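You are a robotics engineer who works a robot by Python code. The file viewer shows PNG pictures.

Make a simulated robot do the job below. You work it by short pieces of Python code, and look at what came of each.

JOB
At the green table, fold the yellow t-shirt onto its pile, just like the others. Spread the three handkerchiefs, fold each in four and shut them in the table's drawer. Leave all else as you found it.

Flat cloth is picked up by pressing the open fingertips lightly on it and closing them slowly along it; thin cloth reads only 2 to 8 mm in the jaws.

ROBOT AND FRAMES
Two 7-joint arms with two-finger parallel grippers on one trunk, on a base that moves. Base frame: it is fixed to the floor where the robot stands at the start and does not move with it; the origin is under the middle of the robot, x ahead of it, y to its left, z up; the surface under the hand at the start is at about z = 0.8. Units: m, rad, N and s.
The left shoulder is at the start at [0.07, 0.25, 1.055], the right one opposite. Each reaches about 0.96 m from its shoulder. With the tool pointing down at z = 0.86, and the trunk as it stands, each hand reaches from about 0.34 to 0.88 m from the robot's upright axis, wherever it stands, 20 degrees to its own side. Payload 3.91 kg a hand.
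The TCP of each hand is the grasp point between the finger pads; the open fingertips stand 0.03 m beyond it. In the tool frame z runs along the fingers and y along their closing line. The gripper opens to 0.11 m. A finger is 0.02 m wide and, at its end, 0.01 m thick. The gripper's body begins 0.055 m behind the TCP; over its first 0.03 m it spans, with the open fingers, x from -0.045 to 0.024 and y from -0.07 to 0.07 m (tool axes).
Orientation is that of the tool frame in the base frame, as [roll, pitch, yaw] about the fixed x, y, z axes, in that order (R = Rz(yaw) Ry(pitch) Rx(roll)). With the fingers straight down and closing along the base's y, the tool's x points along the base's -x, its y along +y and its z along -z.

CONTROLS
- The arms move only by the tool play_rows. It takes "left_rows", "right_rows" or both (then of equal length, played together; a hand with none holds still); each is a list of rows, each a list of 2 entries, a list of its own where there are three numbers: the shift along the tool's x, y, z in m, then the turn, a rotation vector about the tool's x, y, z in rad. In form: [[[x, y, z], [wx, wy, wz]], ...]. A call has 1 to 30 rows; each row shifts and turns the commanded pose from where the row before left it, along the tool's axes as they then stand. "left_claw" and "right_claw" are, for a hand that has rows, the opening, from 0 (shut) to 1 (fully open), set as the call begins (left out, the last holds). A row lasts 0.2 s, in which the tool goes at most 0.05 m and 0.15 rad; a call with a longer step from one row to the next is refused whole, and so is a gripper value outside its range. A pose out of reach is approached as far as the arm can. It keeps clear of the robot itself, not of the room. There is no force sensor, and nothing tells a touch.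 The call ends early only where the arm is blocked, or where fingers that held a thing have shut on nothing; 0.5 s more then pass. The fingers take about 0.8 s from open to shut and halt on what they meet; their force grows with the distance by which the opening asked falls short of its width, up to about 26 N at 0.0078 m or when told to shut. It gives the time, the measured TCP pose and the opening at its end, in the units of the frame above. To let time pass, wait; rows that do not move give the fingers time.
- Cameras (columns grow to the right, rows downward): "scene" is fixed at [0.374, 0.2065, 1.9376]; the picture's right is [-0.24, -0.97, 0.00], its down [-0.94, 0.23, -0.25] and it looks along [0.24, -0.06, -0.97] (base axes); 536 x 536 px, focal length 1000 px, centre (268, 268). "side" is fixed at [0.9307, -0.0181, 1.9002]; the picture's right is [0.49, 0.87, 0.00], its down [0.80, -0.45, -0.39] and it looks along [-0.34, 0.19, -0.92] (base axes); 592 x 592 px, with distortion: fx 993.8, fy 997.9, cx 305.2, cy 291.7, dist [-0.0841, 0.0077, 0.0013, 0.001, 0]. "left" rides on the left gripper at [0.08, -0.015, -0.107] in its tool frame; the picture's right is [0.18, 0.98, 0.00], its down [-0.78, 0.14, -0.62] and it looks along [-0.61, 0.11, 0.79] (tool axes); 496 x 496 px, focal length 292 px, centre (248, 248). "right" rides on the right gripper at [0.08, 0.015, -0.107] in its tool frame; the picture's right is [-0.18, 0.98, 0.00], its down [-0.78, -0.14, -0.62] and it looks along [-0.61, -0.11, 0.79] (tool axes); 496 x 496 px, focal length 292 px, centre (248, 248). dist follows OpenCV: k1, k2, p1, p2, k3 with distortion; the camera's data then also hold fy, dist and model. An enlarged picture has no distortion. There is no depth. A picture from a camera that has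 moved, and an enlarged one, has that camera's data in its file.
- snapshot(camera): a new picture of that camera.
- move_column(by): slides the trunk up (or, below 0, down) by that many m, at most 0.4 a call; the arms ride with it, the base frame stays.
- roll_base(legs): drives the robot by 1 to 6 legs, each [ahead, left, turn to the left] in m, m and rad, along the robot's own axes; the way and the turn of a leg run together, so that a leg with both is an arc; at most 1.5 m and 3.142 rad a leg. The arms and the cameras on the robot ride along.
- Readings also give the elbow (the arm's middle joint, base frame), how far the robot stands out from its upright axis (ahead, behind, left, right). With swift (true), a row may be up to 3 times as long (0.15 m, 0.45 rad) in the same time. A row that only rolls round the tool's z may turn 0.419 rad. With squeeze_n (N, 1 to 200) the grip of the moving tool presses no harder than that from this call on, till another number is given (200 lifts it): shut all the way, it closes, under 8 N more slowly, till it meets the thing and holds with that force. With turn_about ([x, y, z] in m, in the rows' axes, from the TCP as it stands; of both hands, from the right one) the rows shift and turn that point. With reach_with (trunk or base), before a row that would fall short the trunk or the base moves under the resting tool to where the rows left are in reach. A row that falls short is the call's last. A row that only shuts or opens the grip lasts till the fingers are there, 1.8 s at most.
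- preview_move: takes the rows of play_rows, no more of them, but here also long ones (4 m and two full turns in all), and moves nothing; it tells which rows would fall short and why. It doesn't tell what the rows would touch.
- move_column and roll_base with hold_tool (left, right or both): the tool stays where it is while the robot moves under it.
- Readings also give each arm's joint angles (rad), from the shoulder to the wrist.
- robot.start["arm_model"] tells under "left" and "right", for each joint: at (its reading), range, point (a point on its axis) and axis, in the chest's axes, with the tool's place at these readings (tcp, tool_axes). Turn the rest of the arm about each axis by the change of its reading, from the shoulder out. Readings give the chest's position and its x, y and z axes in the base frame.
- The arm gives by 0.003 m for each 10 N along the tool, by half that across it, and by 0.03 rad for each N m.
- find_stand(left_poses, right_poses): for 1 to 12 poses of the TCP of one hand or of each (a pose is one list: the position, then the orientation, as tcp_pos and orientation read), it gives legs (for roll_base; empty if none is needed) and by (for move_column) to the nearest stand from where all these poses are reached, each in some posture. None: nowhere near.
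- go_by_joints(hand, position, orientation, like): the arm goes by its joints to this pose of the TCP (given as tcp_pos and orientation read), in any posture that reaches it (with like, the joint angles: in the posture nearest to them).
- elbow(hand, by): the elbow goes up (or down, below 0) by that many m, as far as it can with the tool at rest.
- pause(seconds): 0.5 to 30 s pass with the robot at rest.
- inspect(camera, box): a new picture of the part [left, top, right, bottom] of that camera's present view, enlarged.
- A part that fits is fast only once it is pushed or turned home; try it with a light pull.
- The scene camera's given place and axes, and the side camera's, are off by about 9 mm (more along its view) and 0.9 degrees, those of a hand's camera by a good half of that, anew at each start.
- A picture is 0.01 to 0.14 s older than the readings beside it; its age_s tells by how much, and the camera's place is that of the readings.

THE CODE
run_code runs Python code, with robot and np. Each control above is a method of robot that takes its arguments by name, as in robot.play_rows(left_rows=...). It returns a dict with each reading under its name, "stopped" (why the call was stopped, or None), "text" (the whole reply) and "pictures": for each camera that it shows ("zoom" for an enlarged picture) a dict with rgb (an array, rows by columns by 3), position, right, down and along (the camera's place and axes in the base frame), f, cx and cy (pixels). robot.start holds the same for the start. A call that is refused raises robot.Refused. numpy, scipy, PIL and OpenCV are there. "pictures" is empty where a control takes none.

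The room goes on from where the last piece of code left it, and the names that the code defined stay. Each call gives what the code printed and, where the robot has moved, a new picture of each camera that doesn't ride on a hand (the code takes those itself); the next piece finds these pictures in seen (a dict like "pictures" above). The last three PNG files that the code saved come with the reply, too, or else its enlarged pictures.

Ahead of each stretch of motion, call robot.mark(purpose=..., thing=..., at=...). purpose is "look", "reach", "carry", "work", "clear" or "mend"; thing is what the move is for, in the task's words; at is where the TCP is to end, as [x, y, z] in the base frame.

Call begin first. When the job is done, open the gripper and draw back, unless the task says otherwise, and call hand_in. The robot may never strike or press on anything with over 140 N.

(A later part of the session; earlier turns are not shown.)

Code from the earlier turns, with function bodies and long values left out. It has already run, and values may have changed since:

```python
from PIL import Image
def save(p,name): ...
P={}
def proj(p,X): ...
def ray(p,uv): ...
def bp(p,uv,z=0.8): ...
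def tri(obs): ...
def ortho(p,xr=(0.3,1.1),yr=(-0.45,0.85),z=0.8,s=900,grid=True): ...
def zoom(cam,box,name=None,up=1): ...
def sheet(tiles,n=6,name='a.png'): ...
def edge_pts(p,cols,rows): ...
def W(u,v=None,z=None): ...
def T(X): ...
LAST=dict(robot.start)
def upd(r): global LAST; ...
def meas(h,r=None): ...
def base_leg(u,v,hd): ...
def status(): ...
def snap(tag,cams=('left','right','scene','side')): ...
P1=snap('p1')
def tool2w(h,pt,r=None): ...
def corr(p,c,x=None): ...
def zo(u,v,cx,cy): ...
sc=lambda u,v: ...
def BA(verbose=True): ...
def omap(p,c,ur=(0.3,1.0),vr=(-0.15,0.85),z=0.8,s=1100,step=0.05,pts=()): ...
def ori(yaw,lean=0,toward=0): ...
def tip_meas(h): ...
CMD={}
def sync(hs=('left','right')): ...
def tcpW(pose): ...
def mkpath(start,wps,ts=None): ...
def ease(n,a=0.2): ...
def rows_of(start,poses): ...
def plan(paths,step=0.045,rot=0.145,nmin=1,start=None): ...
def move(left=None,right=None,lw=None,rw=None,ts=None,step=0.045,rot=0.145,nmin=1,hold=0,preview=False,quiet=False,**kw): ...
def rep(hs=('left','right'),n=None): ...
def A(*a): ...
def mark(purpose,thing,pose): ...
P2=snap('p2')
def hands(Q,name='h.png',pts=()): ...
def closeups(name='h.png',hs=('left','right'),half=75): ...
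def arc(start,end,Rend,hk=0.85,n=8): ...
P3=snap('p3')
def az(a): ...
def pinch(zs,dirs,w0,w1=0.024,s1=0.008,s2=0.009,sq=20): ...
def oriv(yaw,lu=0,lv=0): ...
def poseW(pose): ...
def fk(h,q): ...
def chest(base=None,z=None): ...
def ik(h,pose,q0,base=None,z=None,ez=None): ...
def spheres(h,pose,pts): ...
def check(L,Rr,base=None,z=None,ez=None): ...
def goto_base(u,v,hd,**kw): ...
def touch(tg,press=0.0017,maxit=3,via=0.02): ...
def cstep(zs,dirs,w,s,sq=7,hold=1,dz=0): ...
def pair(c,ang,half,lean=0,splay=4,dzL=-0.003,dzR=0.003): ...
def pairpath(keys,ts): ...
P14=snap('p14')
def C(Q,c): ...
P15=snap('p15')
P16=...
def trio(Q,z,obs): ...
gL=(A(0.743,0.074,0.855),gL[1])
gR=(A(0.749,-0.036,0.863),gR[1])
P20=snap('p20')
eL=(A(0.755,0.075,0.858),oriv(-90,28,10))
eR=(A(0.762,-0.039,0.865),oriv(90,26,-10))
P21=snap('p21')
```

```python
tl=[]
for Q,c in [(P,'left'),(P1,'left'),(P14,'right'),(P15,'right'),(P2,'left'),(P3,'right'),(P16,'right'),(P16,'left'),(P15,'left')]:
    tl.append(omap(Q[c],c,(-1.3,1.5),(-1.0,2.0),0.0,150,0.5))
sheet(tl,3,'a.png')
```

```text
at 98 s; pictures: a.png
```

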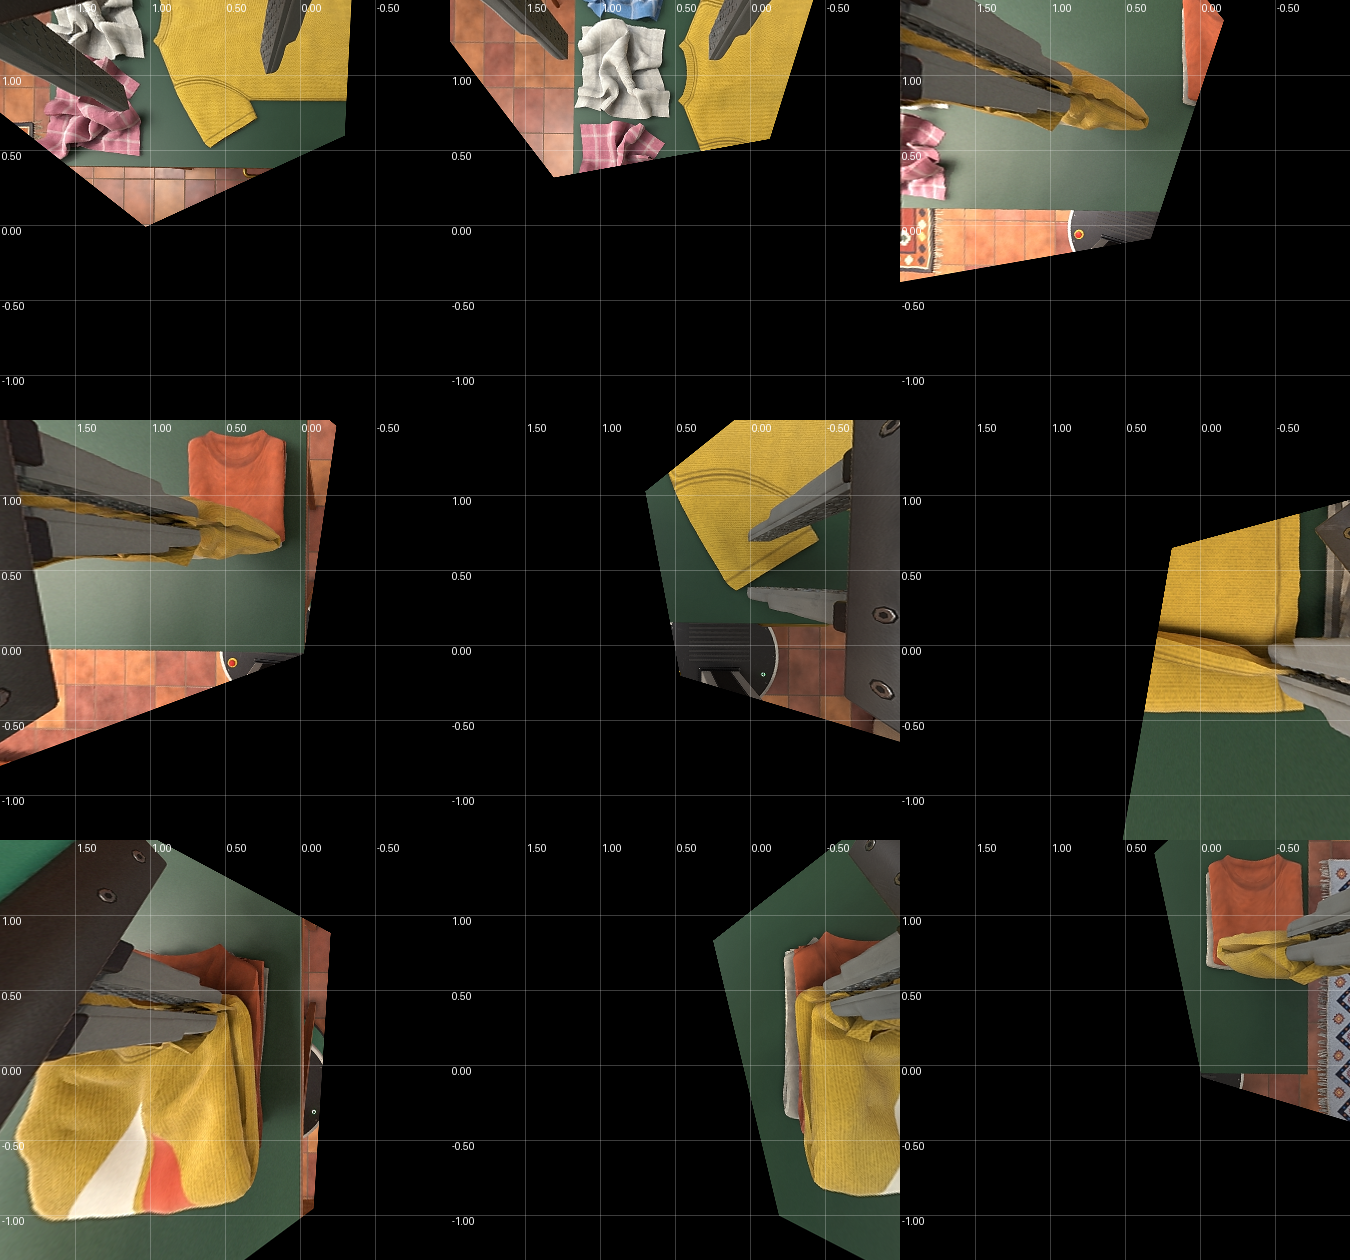

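```python
robot.mark(purpose='reach',thing='handkerchiefs',at=W(0.77,0.72,0.97).tolist())
goto_base(0.04,0.66,0)
P22=snap('p22')
Image.fromarray(P22['left']['rgb']).resize((992,992),Image.LANCZOS).save('l.png')
Image.fromarray(P22['right']['rgb']).resize((992,992),Image.LANCZOS).save('r.png')
sheet([omap(P22[c],c,(0.5,0.98),(0.55,0.83),0.80,2200,0.02) for c in('left','right')],2,'a.png')
```

```text
left uvz [0.7629 0.7229 0.9701] x [-0.1   0.99 -0.08] z [-0.08 -0.09 -0.99] w 0.0225 q [1.817, 0.232, -1.742, 1.011, 1.953, -1.593, -0.707] elb [0.49 0.98 1.15]
right uvz [0.7817 0.5687 0.9748] x [ 0.09 -0.99 -0.09] z [-0.09  0.08 -0.99] w 0.0223 q [1.796, 0.225, -1.71, 0.908, 1.916, -1.655, -0.986] elb [0.49 0.34 1.14]
base [0.041 0.66 ] -0.2 chest z 1.0533 t 102.1 stopped None
at 102 s; pictures: scene, side, l.png, r.png, a.png
```

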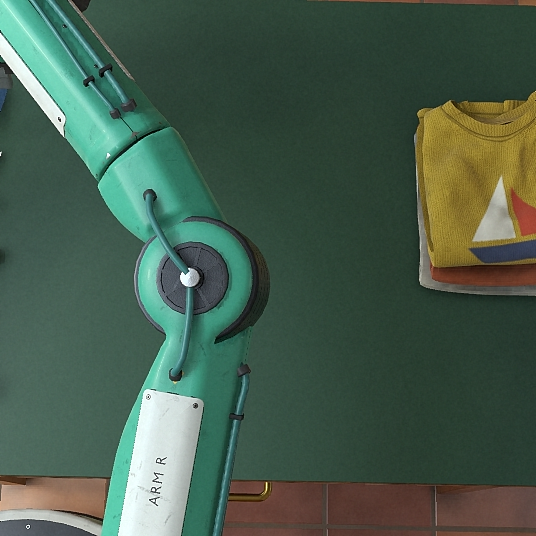

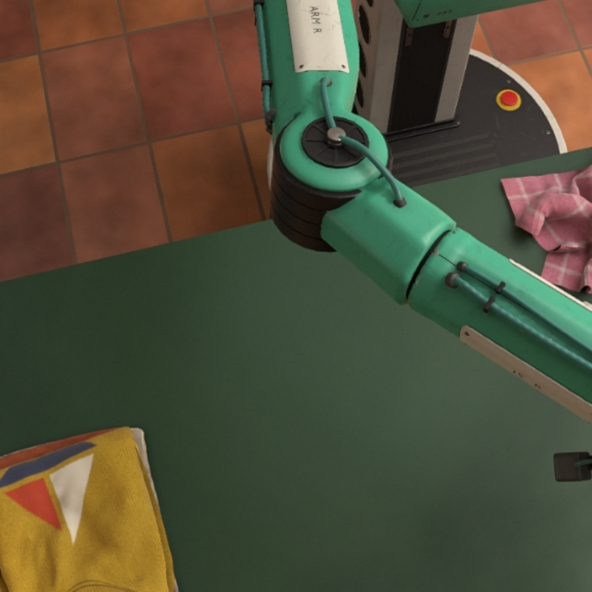

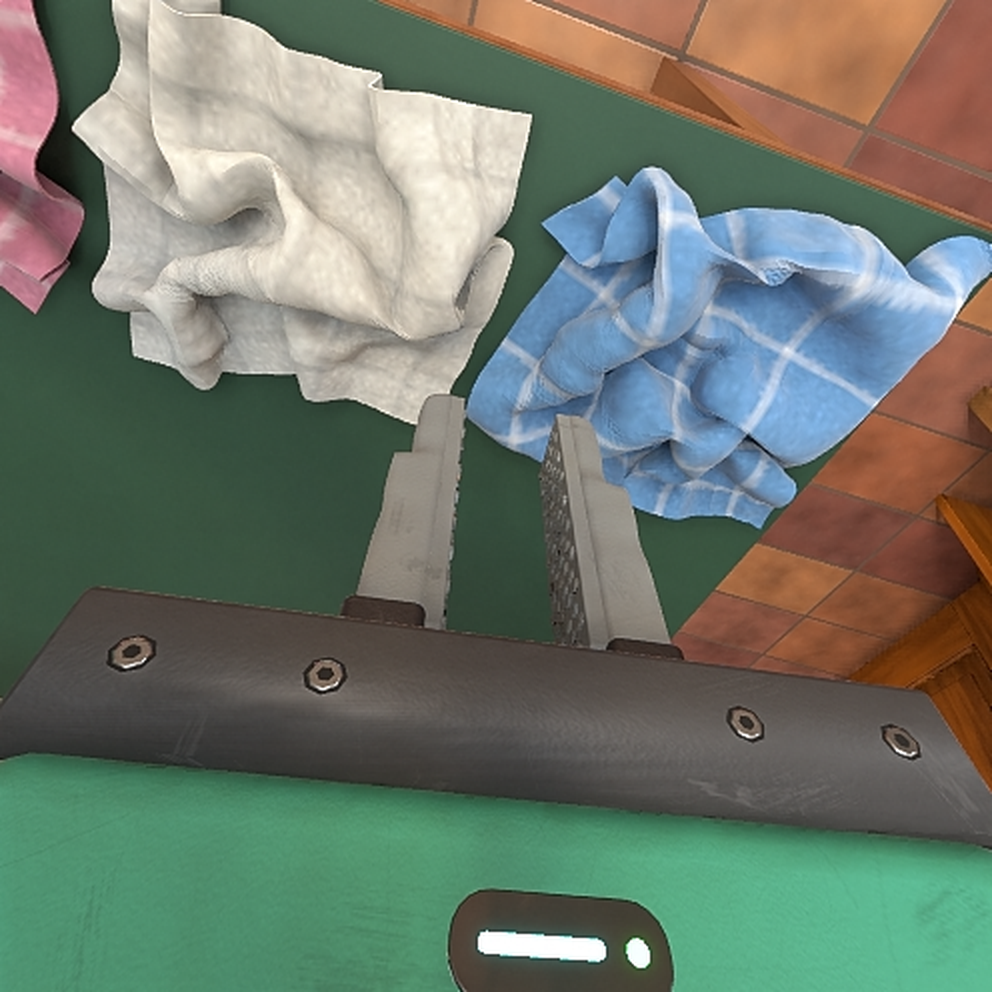

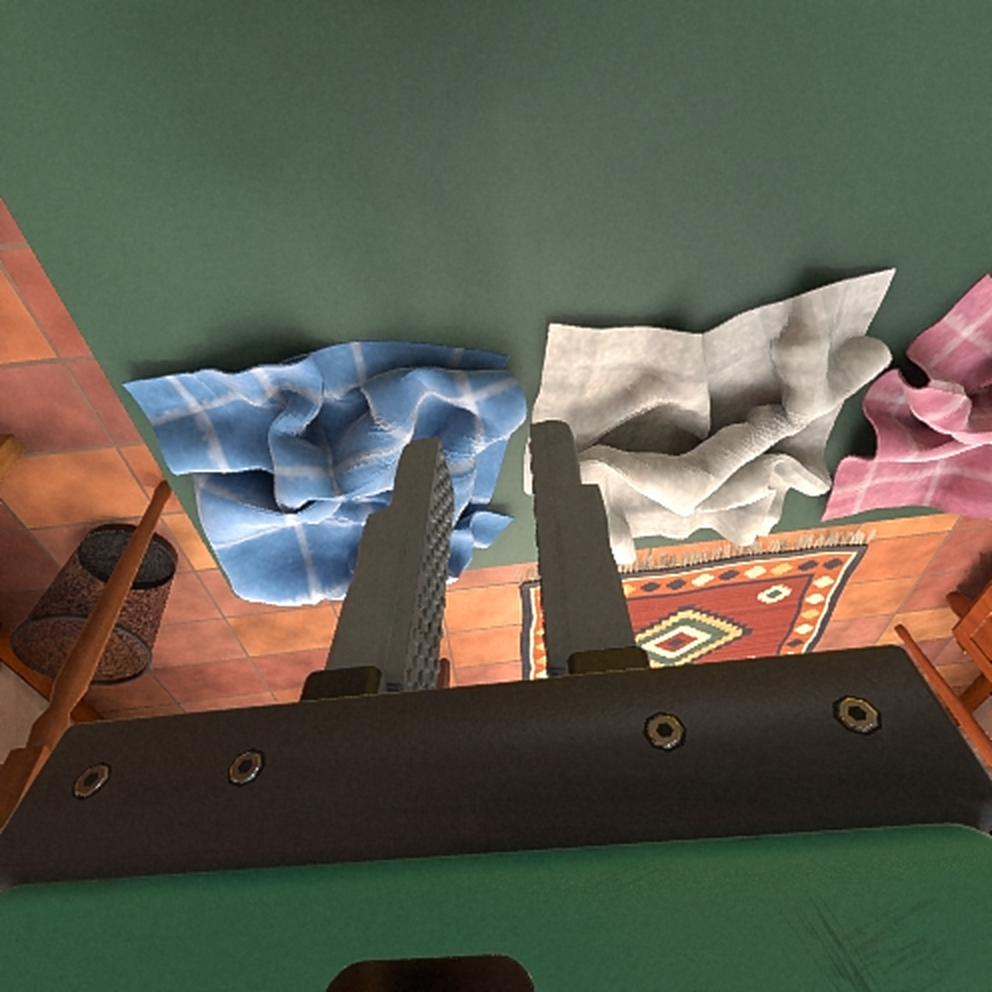

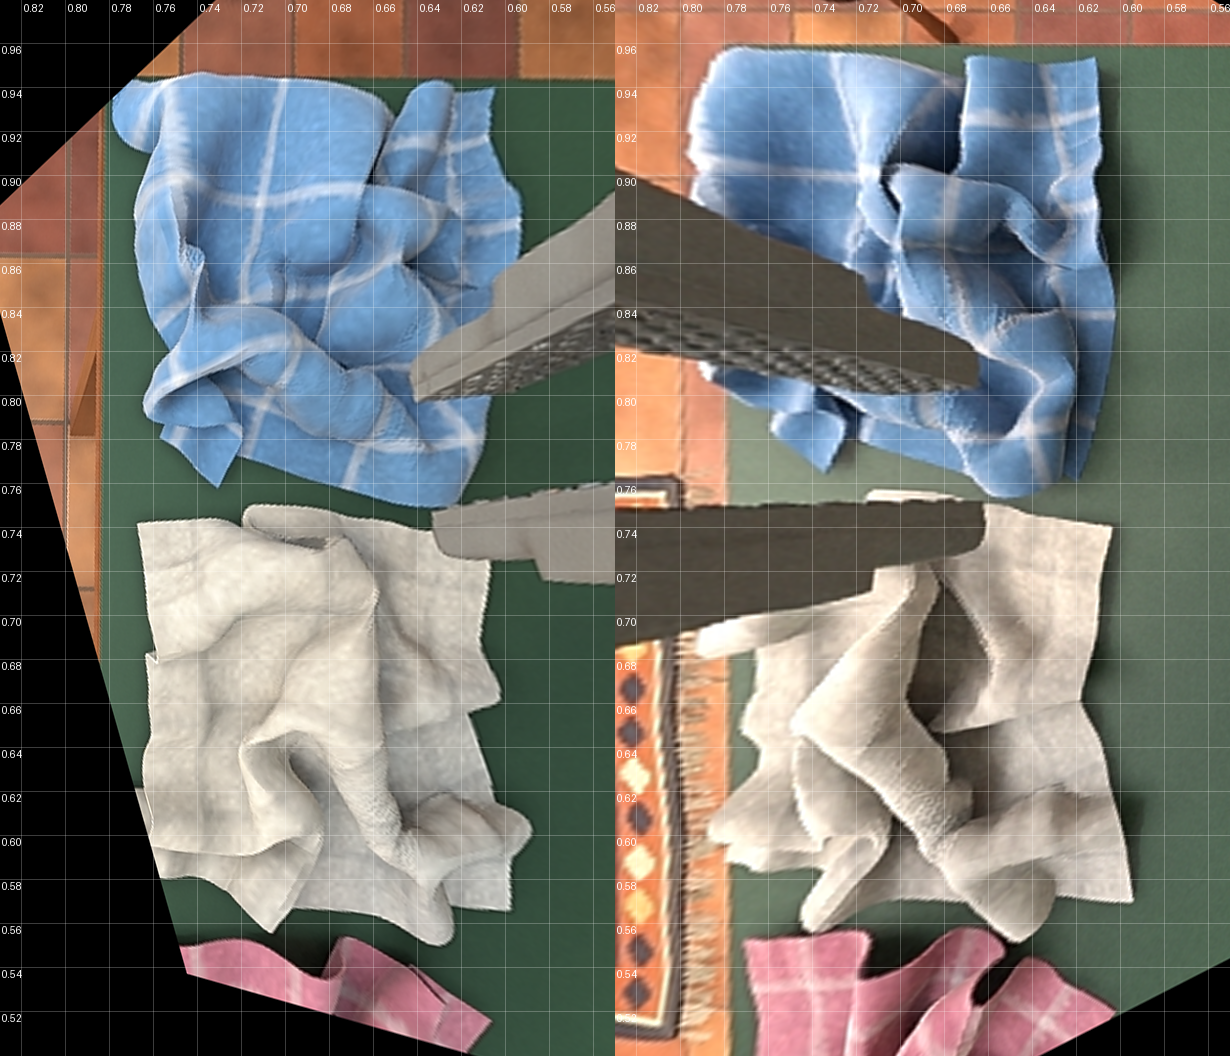

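```python
sheet([omap(Q[c],c,(0.33,0.60),(0.57,0.81),0.80,2000,0.02) for Q,c in((P,'left'),(P1,'left'),(P22,'side'))],3,'a.png')
```

```text
at 102 s; pictures: a.png
```

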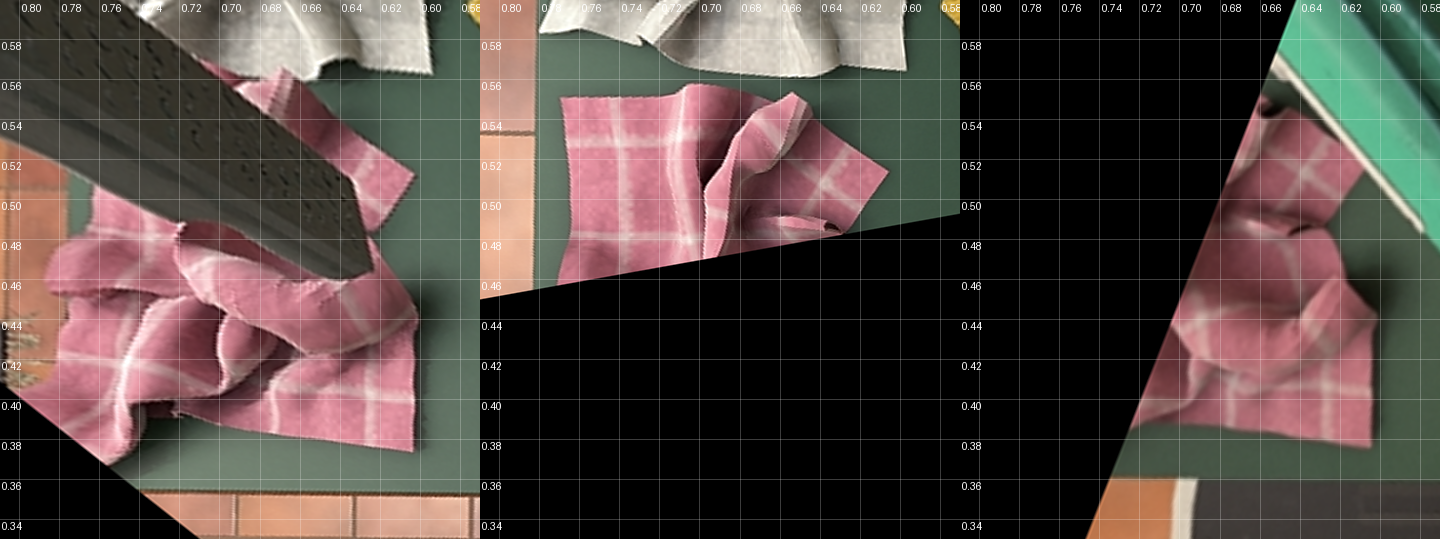

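```python
def edge_pose(h,E,n_az,z,w=0.030,out=0.005,lean=3,splay=0):
    """E: edge point (u,v); n_az: outward normal azimuth; returns tip pose, closing along the normal, camera to the hand's own side"""
    n=az(n_az); c=A(E[0],E[1],z)-n*(w/2-out)
    base=-90 if h=='left' else 90
    d=((n_az+90)%180)-90
    l=n*lean+az(90+d)*(splay if h=='left' else -splay)
    return (c,oriv(base+d,l[0],l[1]))
gL=edge_pose('left',(0.551,0.755),0,0.835,splay=3); gR=edge_pose('right',(0.5236,0.617),-38,0.84,splay=3)
check([gL],[gR],ez=0.08)
mark('reach','pink handkerchief',gL)
Lw=[(A(0.59,0.752,0.90),gL[1]),gL]; Rw=[(A(0.57,0.612,0.905),oriv(60,3,-4)),gR]
r=move(left=Lw,right=Rw,preview=True)
if 'every row' in r['text']:
    move(left=Lw,right=Rw,lw=0.030,rw=0.030,ts=[0,.7,1])
    P23=snap('p23'); hands(P23)
    sheet([omap(P23['left'],'left',(0.45,0.6),(0.65,0.80),0.797,4500,0.01),omap(P23['right'],'right',(0.45,0.6),(0.57,0.72),0.803,4500,0.01)],2,'a.png')
```

```text
[0.541 0.755 0.835] clr 0.047 11 11 err 0.000 0.000 [ 1.8  0.6 -1.9  2.   1.8 -1.3 -0.3] [ 1.8  0.5 -1.8  2.   1.7 -1.3  0.6]
9 rows: every row is in reach
left tip [0.5406 0.7543 0.8351] err mm [-0.4 -0.7  0.1] rot [-0.2  0.  -0.1] w 0.0304 q [ 1.79  0.59 -1.83  1.96  1.75 -1.34 -0.24]
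right tip [0.515  0.6225 0.8394] err mm [-0.7 -0.7 -0.6] rot [ 0.1 -0.   0. ] w 0.0302 q [ 1.85  0.46 -1.86  2.    1.75 -1.25  0.57]
rows 9 t 104.4 chest z 1.0535
at 104 s; pictures: scene, side, h.png, a.png
```

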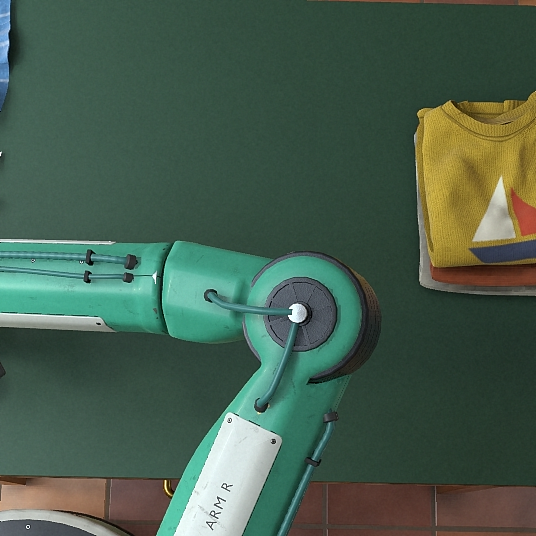

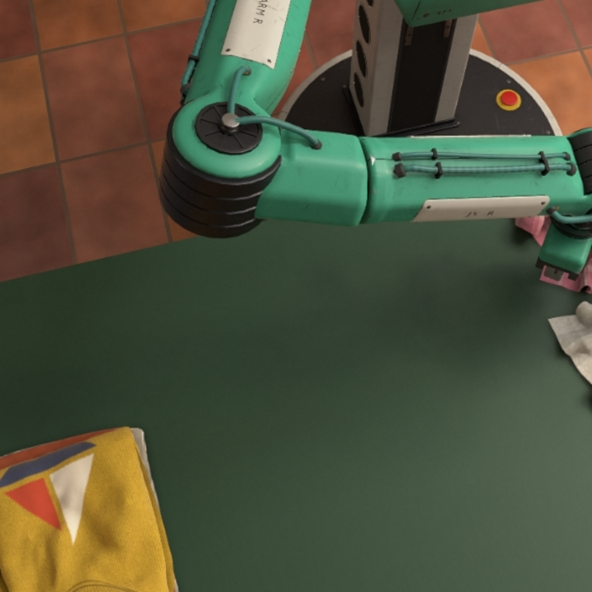

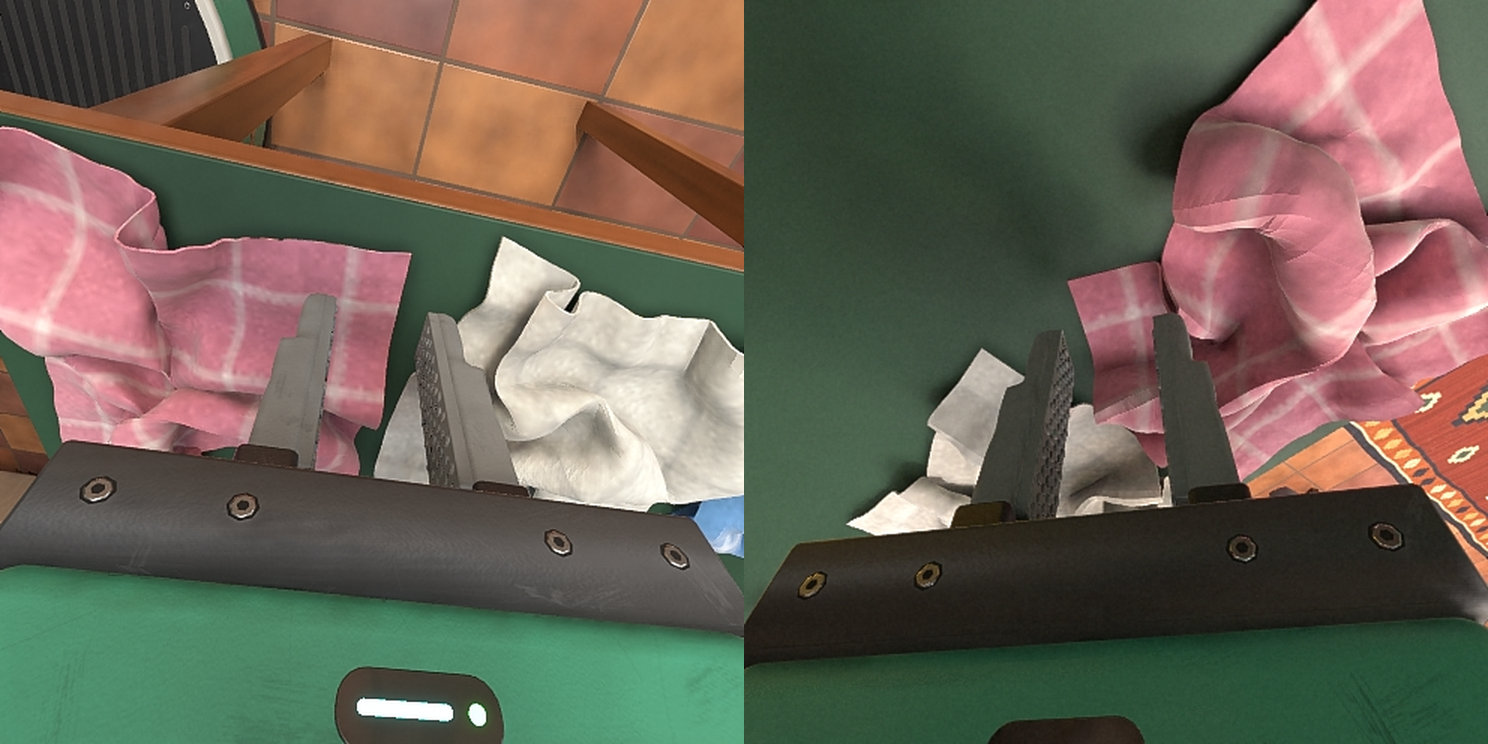

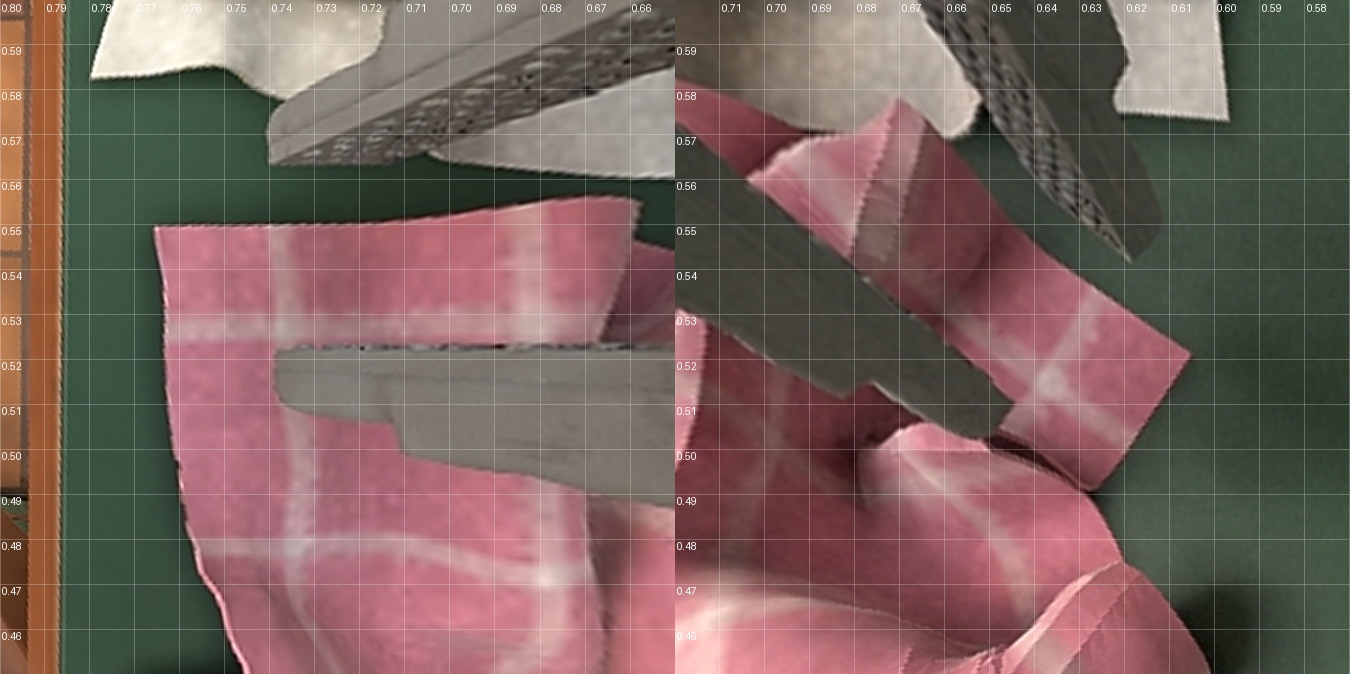

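```python
gL=edge_pose('left',(0.5495,0.753),0,0.7945,w=0.030,splay=1.5); gR=edge_pose('right',(0.528,0.615),-36,0.800,w=0.030,out=0.006,splay=1.5)
mark('reach','pink handkerchief',gL)
zs=touch({'left':gL,'right':gR})
D={'left':-az(0),'right':-az(-36)}
cstep(zs,D,0.016,0.006)
closeups('a.png')
cstep(zs,D,0.0,0.006,sq=20,hold=3,dz=0.0003)
rep(); closeups();
```

```text
touch {'left': (0.798, 3.5), 'right': (0.8028, 2.8)}
w {'left': 0.0197, 'right': 0.0199} dz {'left': 1.6, 'right': 1.5}
w {'left': 0.0, 'right': 0.0023} dz {'left': 1.1, 'right': 1.7}
left tip [0.5279 0.753  0.7977] err mm [ 0.4 -0.   1.1] rot [-0.1 -0.2 -0.1] w 0.0 q [ 1.75  0.56 -1.88  1.99  1.68 -1.3  -0.19]
right tip [0.5105 0.6269 0.8031] err mm [-0.5 -0.4  1.7] rot [ 0.1 -0.1  0.1] w 0.0023 q [ 1.8   0.42 -1.91  1.99  1.7  -1.22  0.56]
rows None t 107.5 chest z 1.0536
at 108 s; pictures: scene, side, a.png, h.png
```

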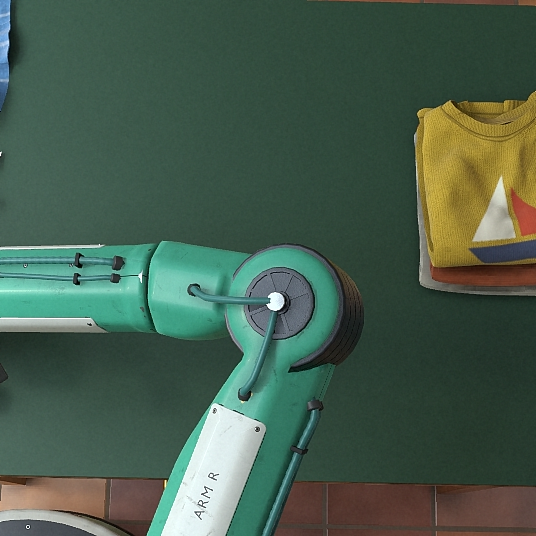

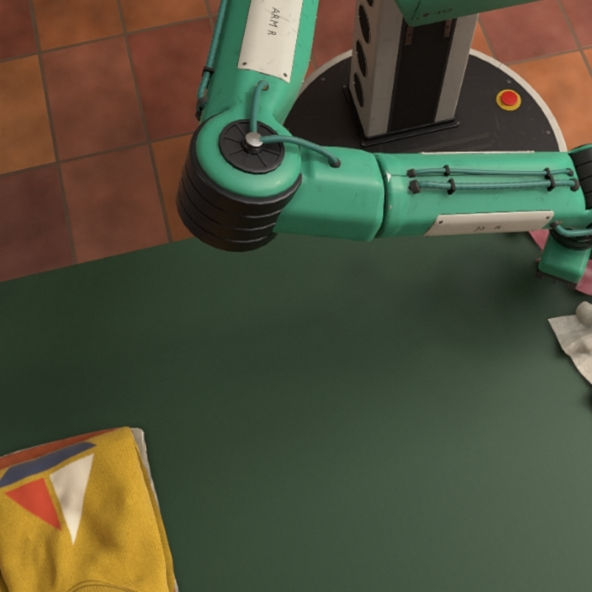

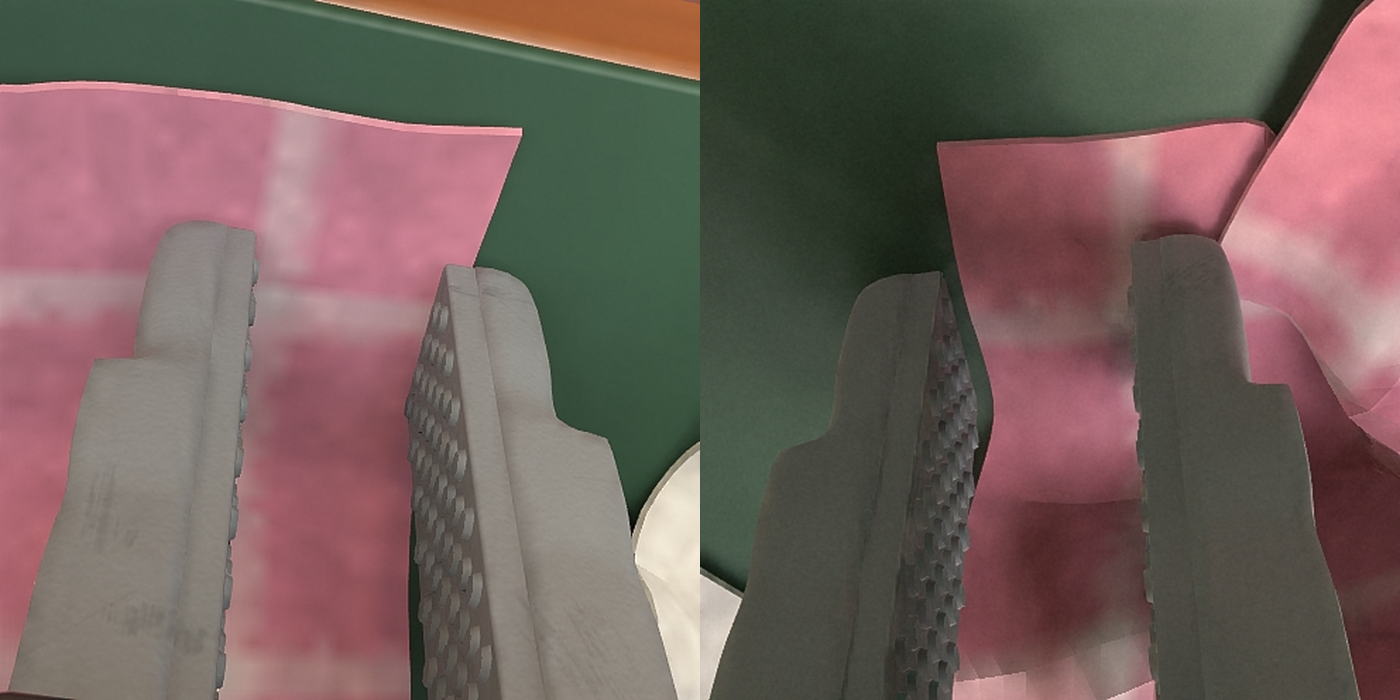

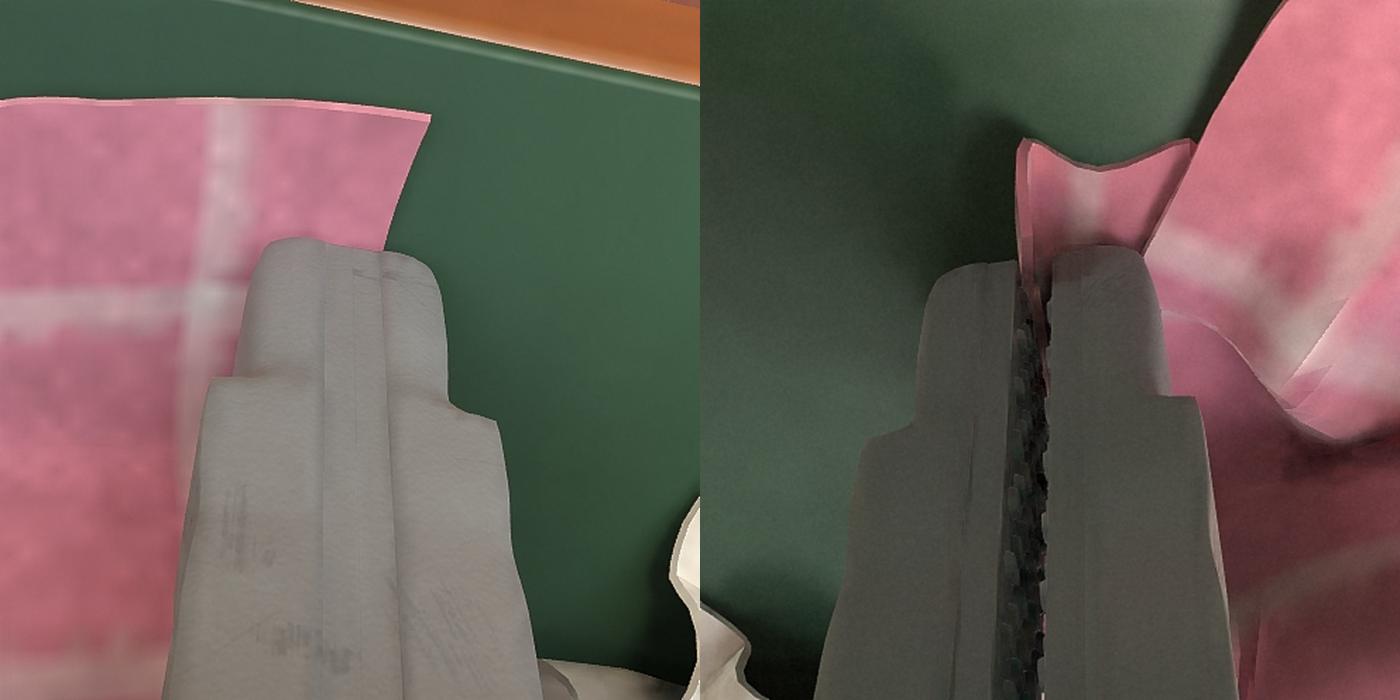

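```python
hL=(A(0.530,0.757,0.815),oriv(-90,0,1))
mark('mend','pink handkerchief',hL)
move(left=[(CMD['left'][0]+A(0,0,0.008),None)],quiet=True)
move(left=[hL],lw=0.032,hold=1)
P24=snap('p24',('left',))
omap(P24['left'],'left',(0.45,0.6),(0.66,0.81),0.798,5500,0.01).save('a.png')
```

```text
left tip [0.5301 0.7565 0.8152] err mm [ 0.1 -0.5  0.2] rot [ 0.  -0.  -0.2] w 0.0319 q [ 1.79  0.58 -1.87  2.02  1.66 -1.31 -0.16]
rows 2 t 109.4 chest z 1.0536
at 109 s; pictures: scene, side, a.png
```

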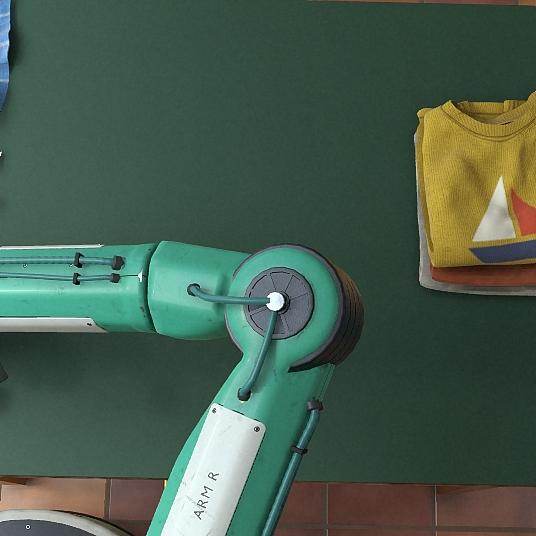

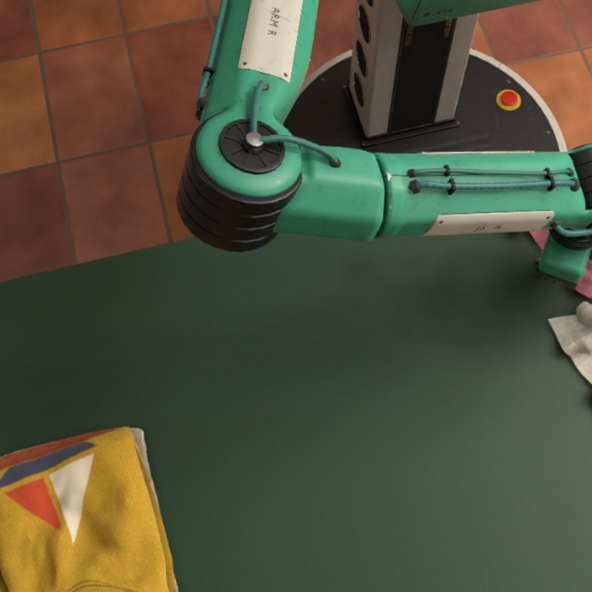

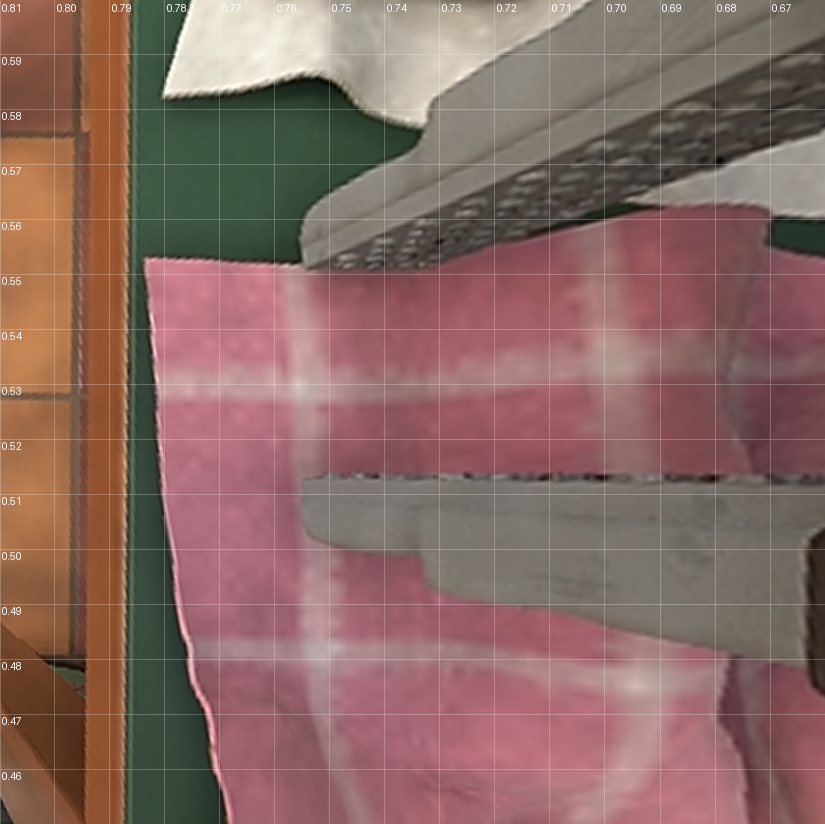

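```python
gL=edge_pose('left',(0.5525,0.765),0,0.7945,w=0.032,out=0.003,lean=0,splay=0.5)
zs=touch({'left':gL},press=0.002,via=0.012)
cstep(zs,D,0.016,0.006)
closeups('a.png',hs=('left',))
cstep(zs,D,0.0,0.006,sq=20,hold=3,dz=0.0003)
rep(); closeups();
```

```text
touch {'left': (0.7974, 2.9)}
w {'left': 0.0168} dz {'left': 2.3}
w {'left': 0.0023} dz {'left': 1.8}
left tip [0.5278 0.7636 0.7975] err mm [ 0.3 -1.4  1.8] rot [ 0.2  0.  -0.2] w 0.0023 q [ 1.77  0.58 -1.9   2.03  1.62 -1.3  -0.16]
right tip [0.5105 0.6269 0.803 ] err mm [-0.5 -0.5  1.6] rot [ 0.1 -0.1  0. ] w 0.0023 q [ 1.8   0.42 -1.91  1.99  1.7  -1.22  0.56]
rows None t 112.8 chest z 1.0531
at 113 s; pictures: scene, side, a.png, h.png
```

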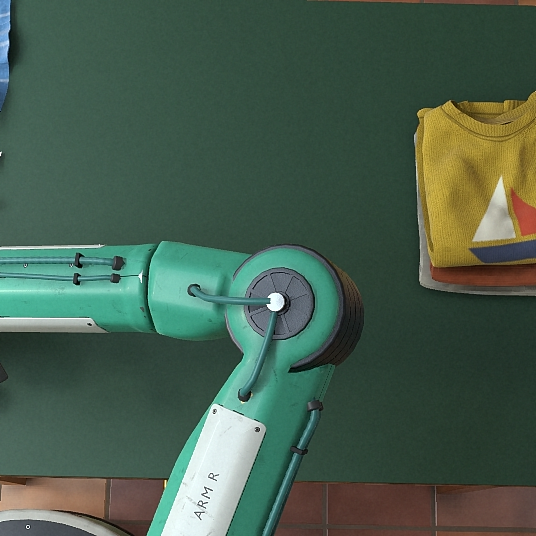

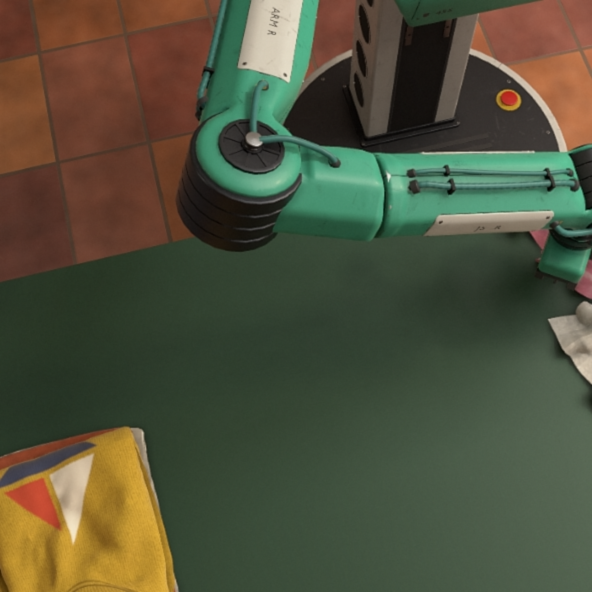

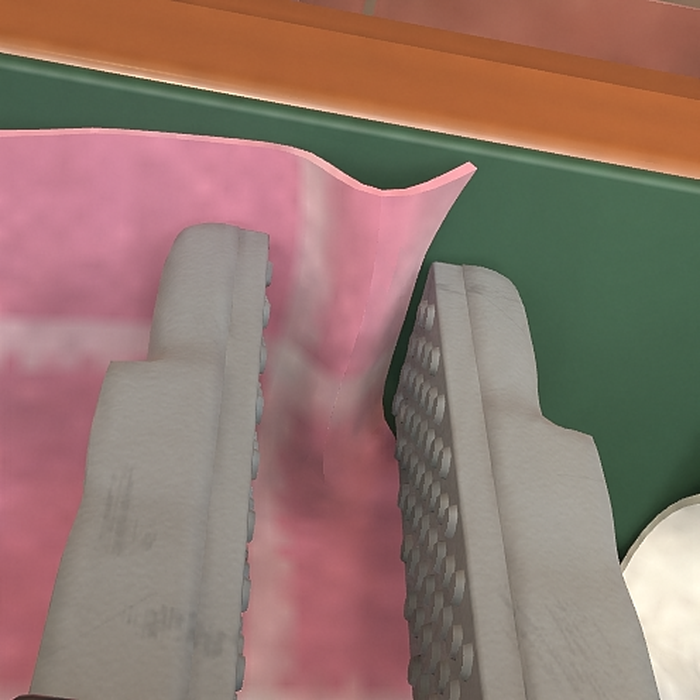

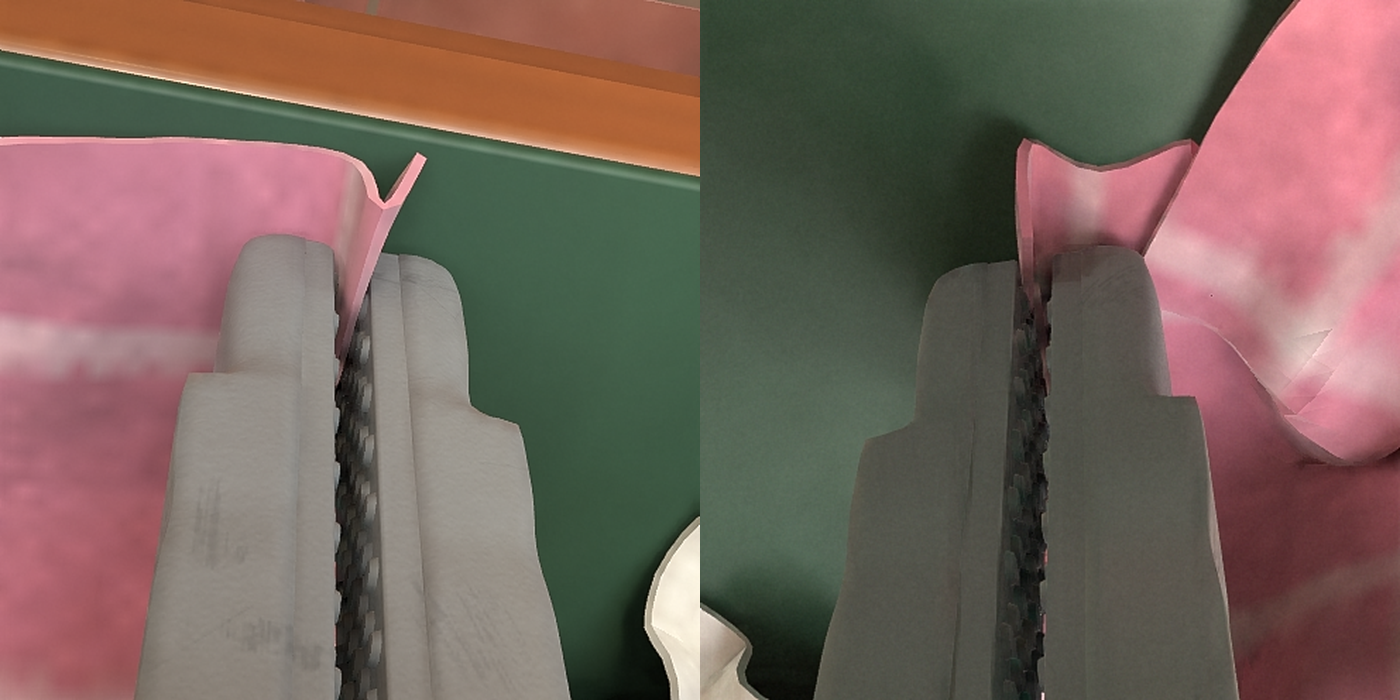

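```python
eL=(A(0.52,0.745,1.055),oriv(-90,-5,0)); eR=(A(0.525,0.578,1.061),oriv(90,-5,0))
Lw=[(A(0.52,0.762,0.85),oriv(-90,0,1)),(A(0.49,0.75,0.97),oriv(-90,-2,0)),eL]; Rw=[(A(0.507,0.615,0.855),oriv(65,0,-1)),(A(0.495,0.588,0.976),oriv(90,-2,0)),eR]
mark('carry','pink handkerchief',eL)
move(left=Lw,right=Rw,ts=[0,.25,.68,1],step=0.032)
P25=snap('p25'); hands(P25)
pz=zoom('side',[432,110,592,300],'a.png',1.4)
```

```text
left tip [0.52   0.7443 1.0551] err mm [-0.  -0.7  0.1] rot [-0.2  0.2 -0.2] w 0.0023 q [ 2.14  0.55 -1.62  1.92  2.02 -1.62 -0.21]
right tip [0.5249 0.5773 1.0607] err mm [-0.1 -0.7 -0.3] rot [0.2 0.2 0.1] w 0.0023 q [ 2.13  0.54 -1.62  1.89  2.02 -1.63 -0.22]
rows 11 t 115.5 chest z 1.0532
at 117 s; pictures: scene, side, h.png, a.png
```

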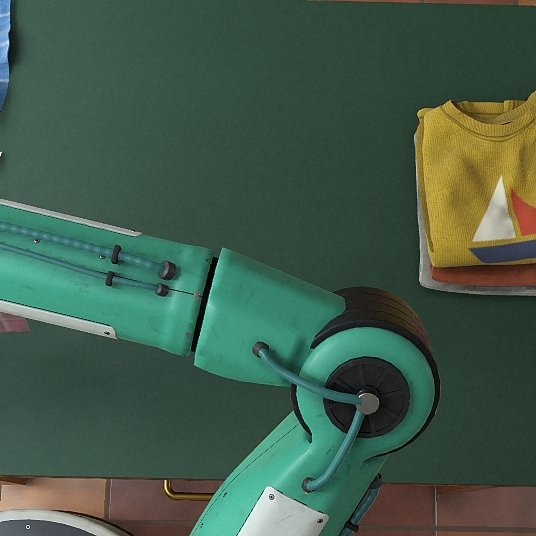

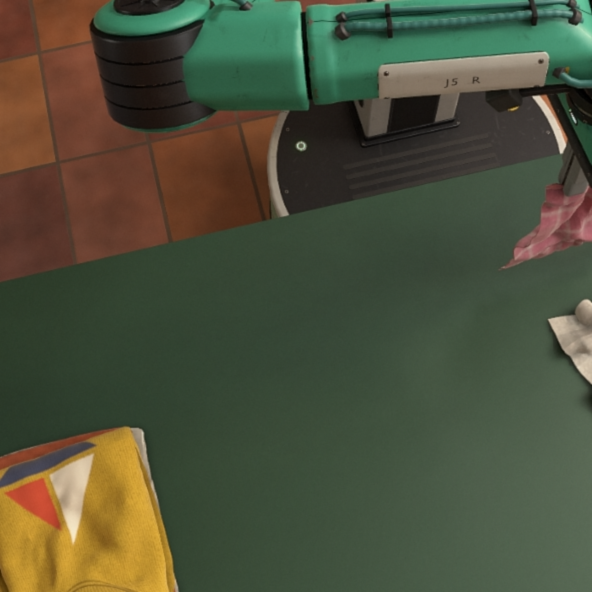

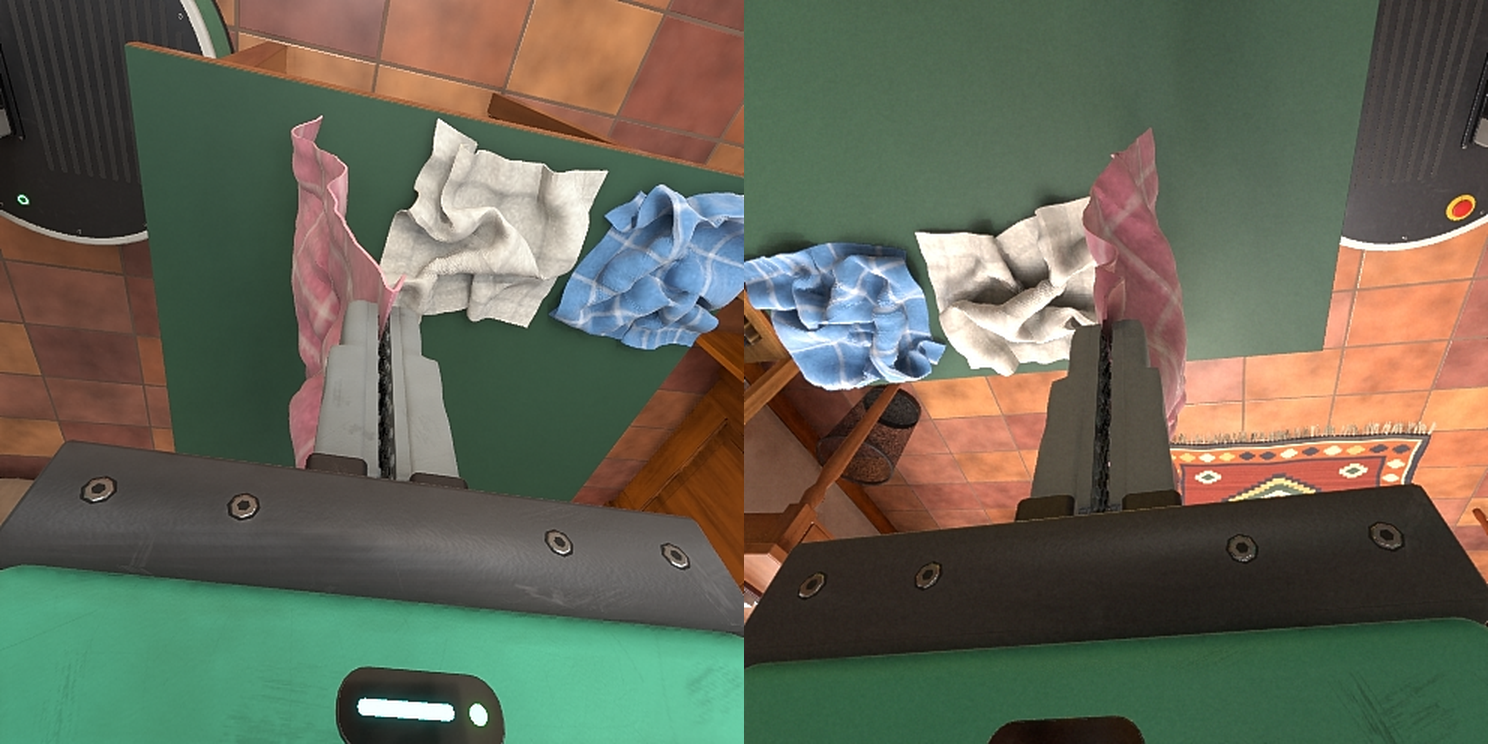

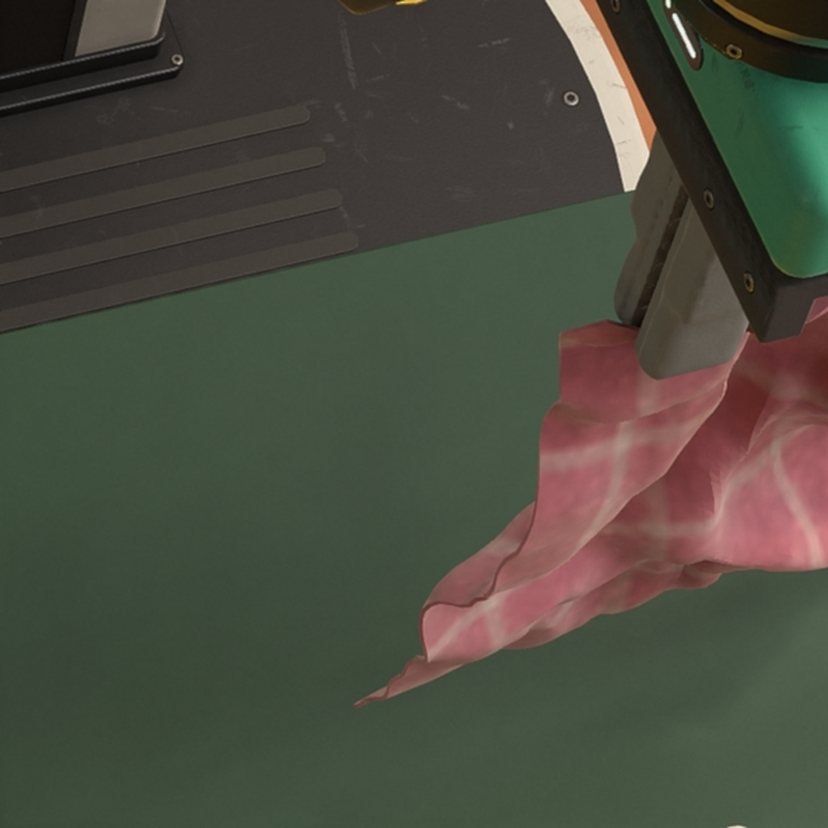

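```python
br,e=tri([(C(P25,'right'),((1150-744)/1.5,128/1.5)),(C(P25,'side'),(502,269))]); print(T(br).round(4),e)
for z in(0.83,0.85,0.87): print(z,T(bp(C(P25,'left'),(322/1.5,116/1.5),z)).round(3))
a=zoom('left',[150,60,330,330]); b=zoom('right',[170,70,350,330])
sheet([Image.fromarray(x['rgb']).resize((744,744),Image.LANCZOS) for x in(a,b)],2,'a.png')
```

```text
[0.5154 0.5447 0.8584] [0.001977527868884617, 0.001977527868884717]
0.83 [0.493 0.771 0.83 ]
0.85 [0.493 0.774 0.85 ]
0.87 [0.493 0.777 0.87 ]
at 118 s; pictures: a.png
```

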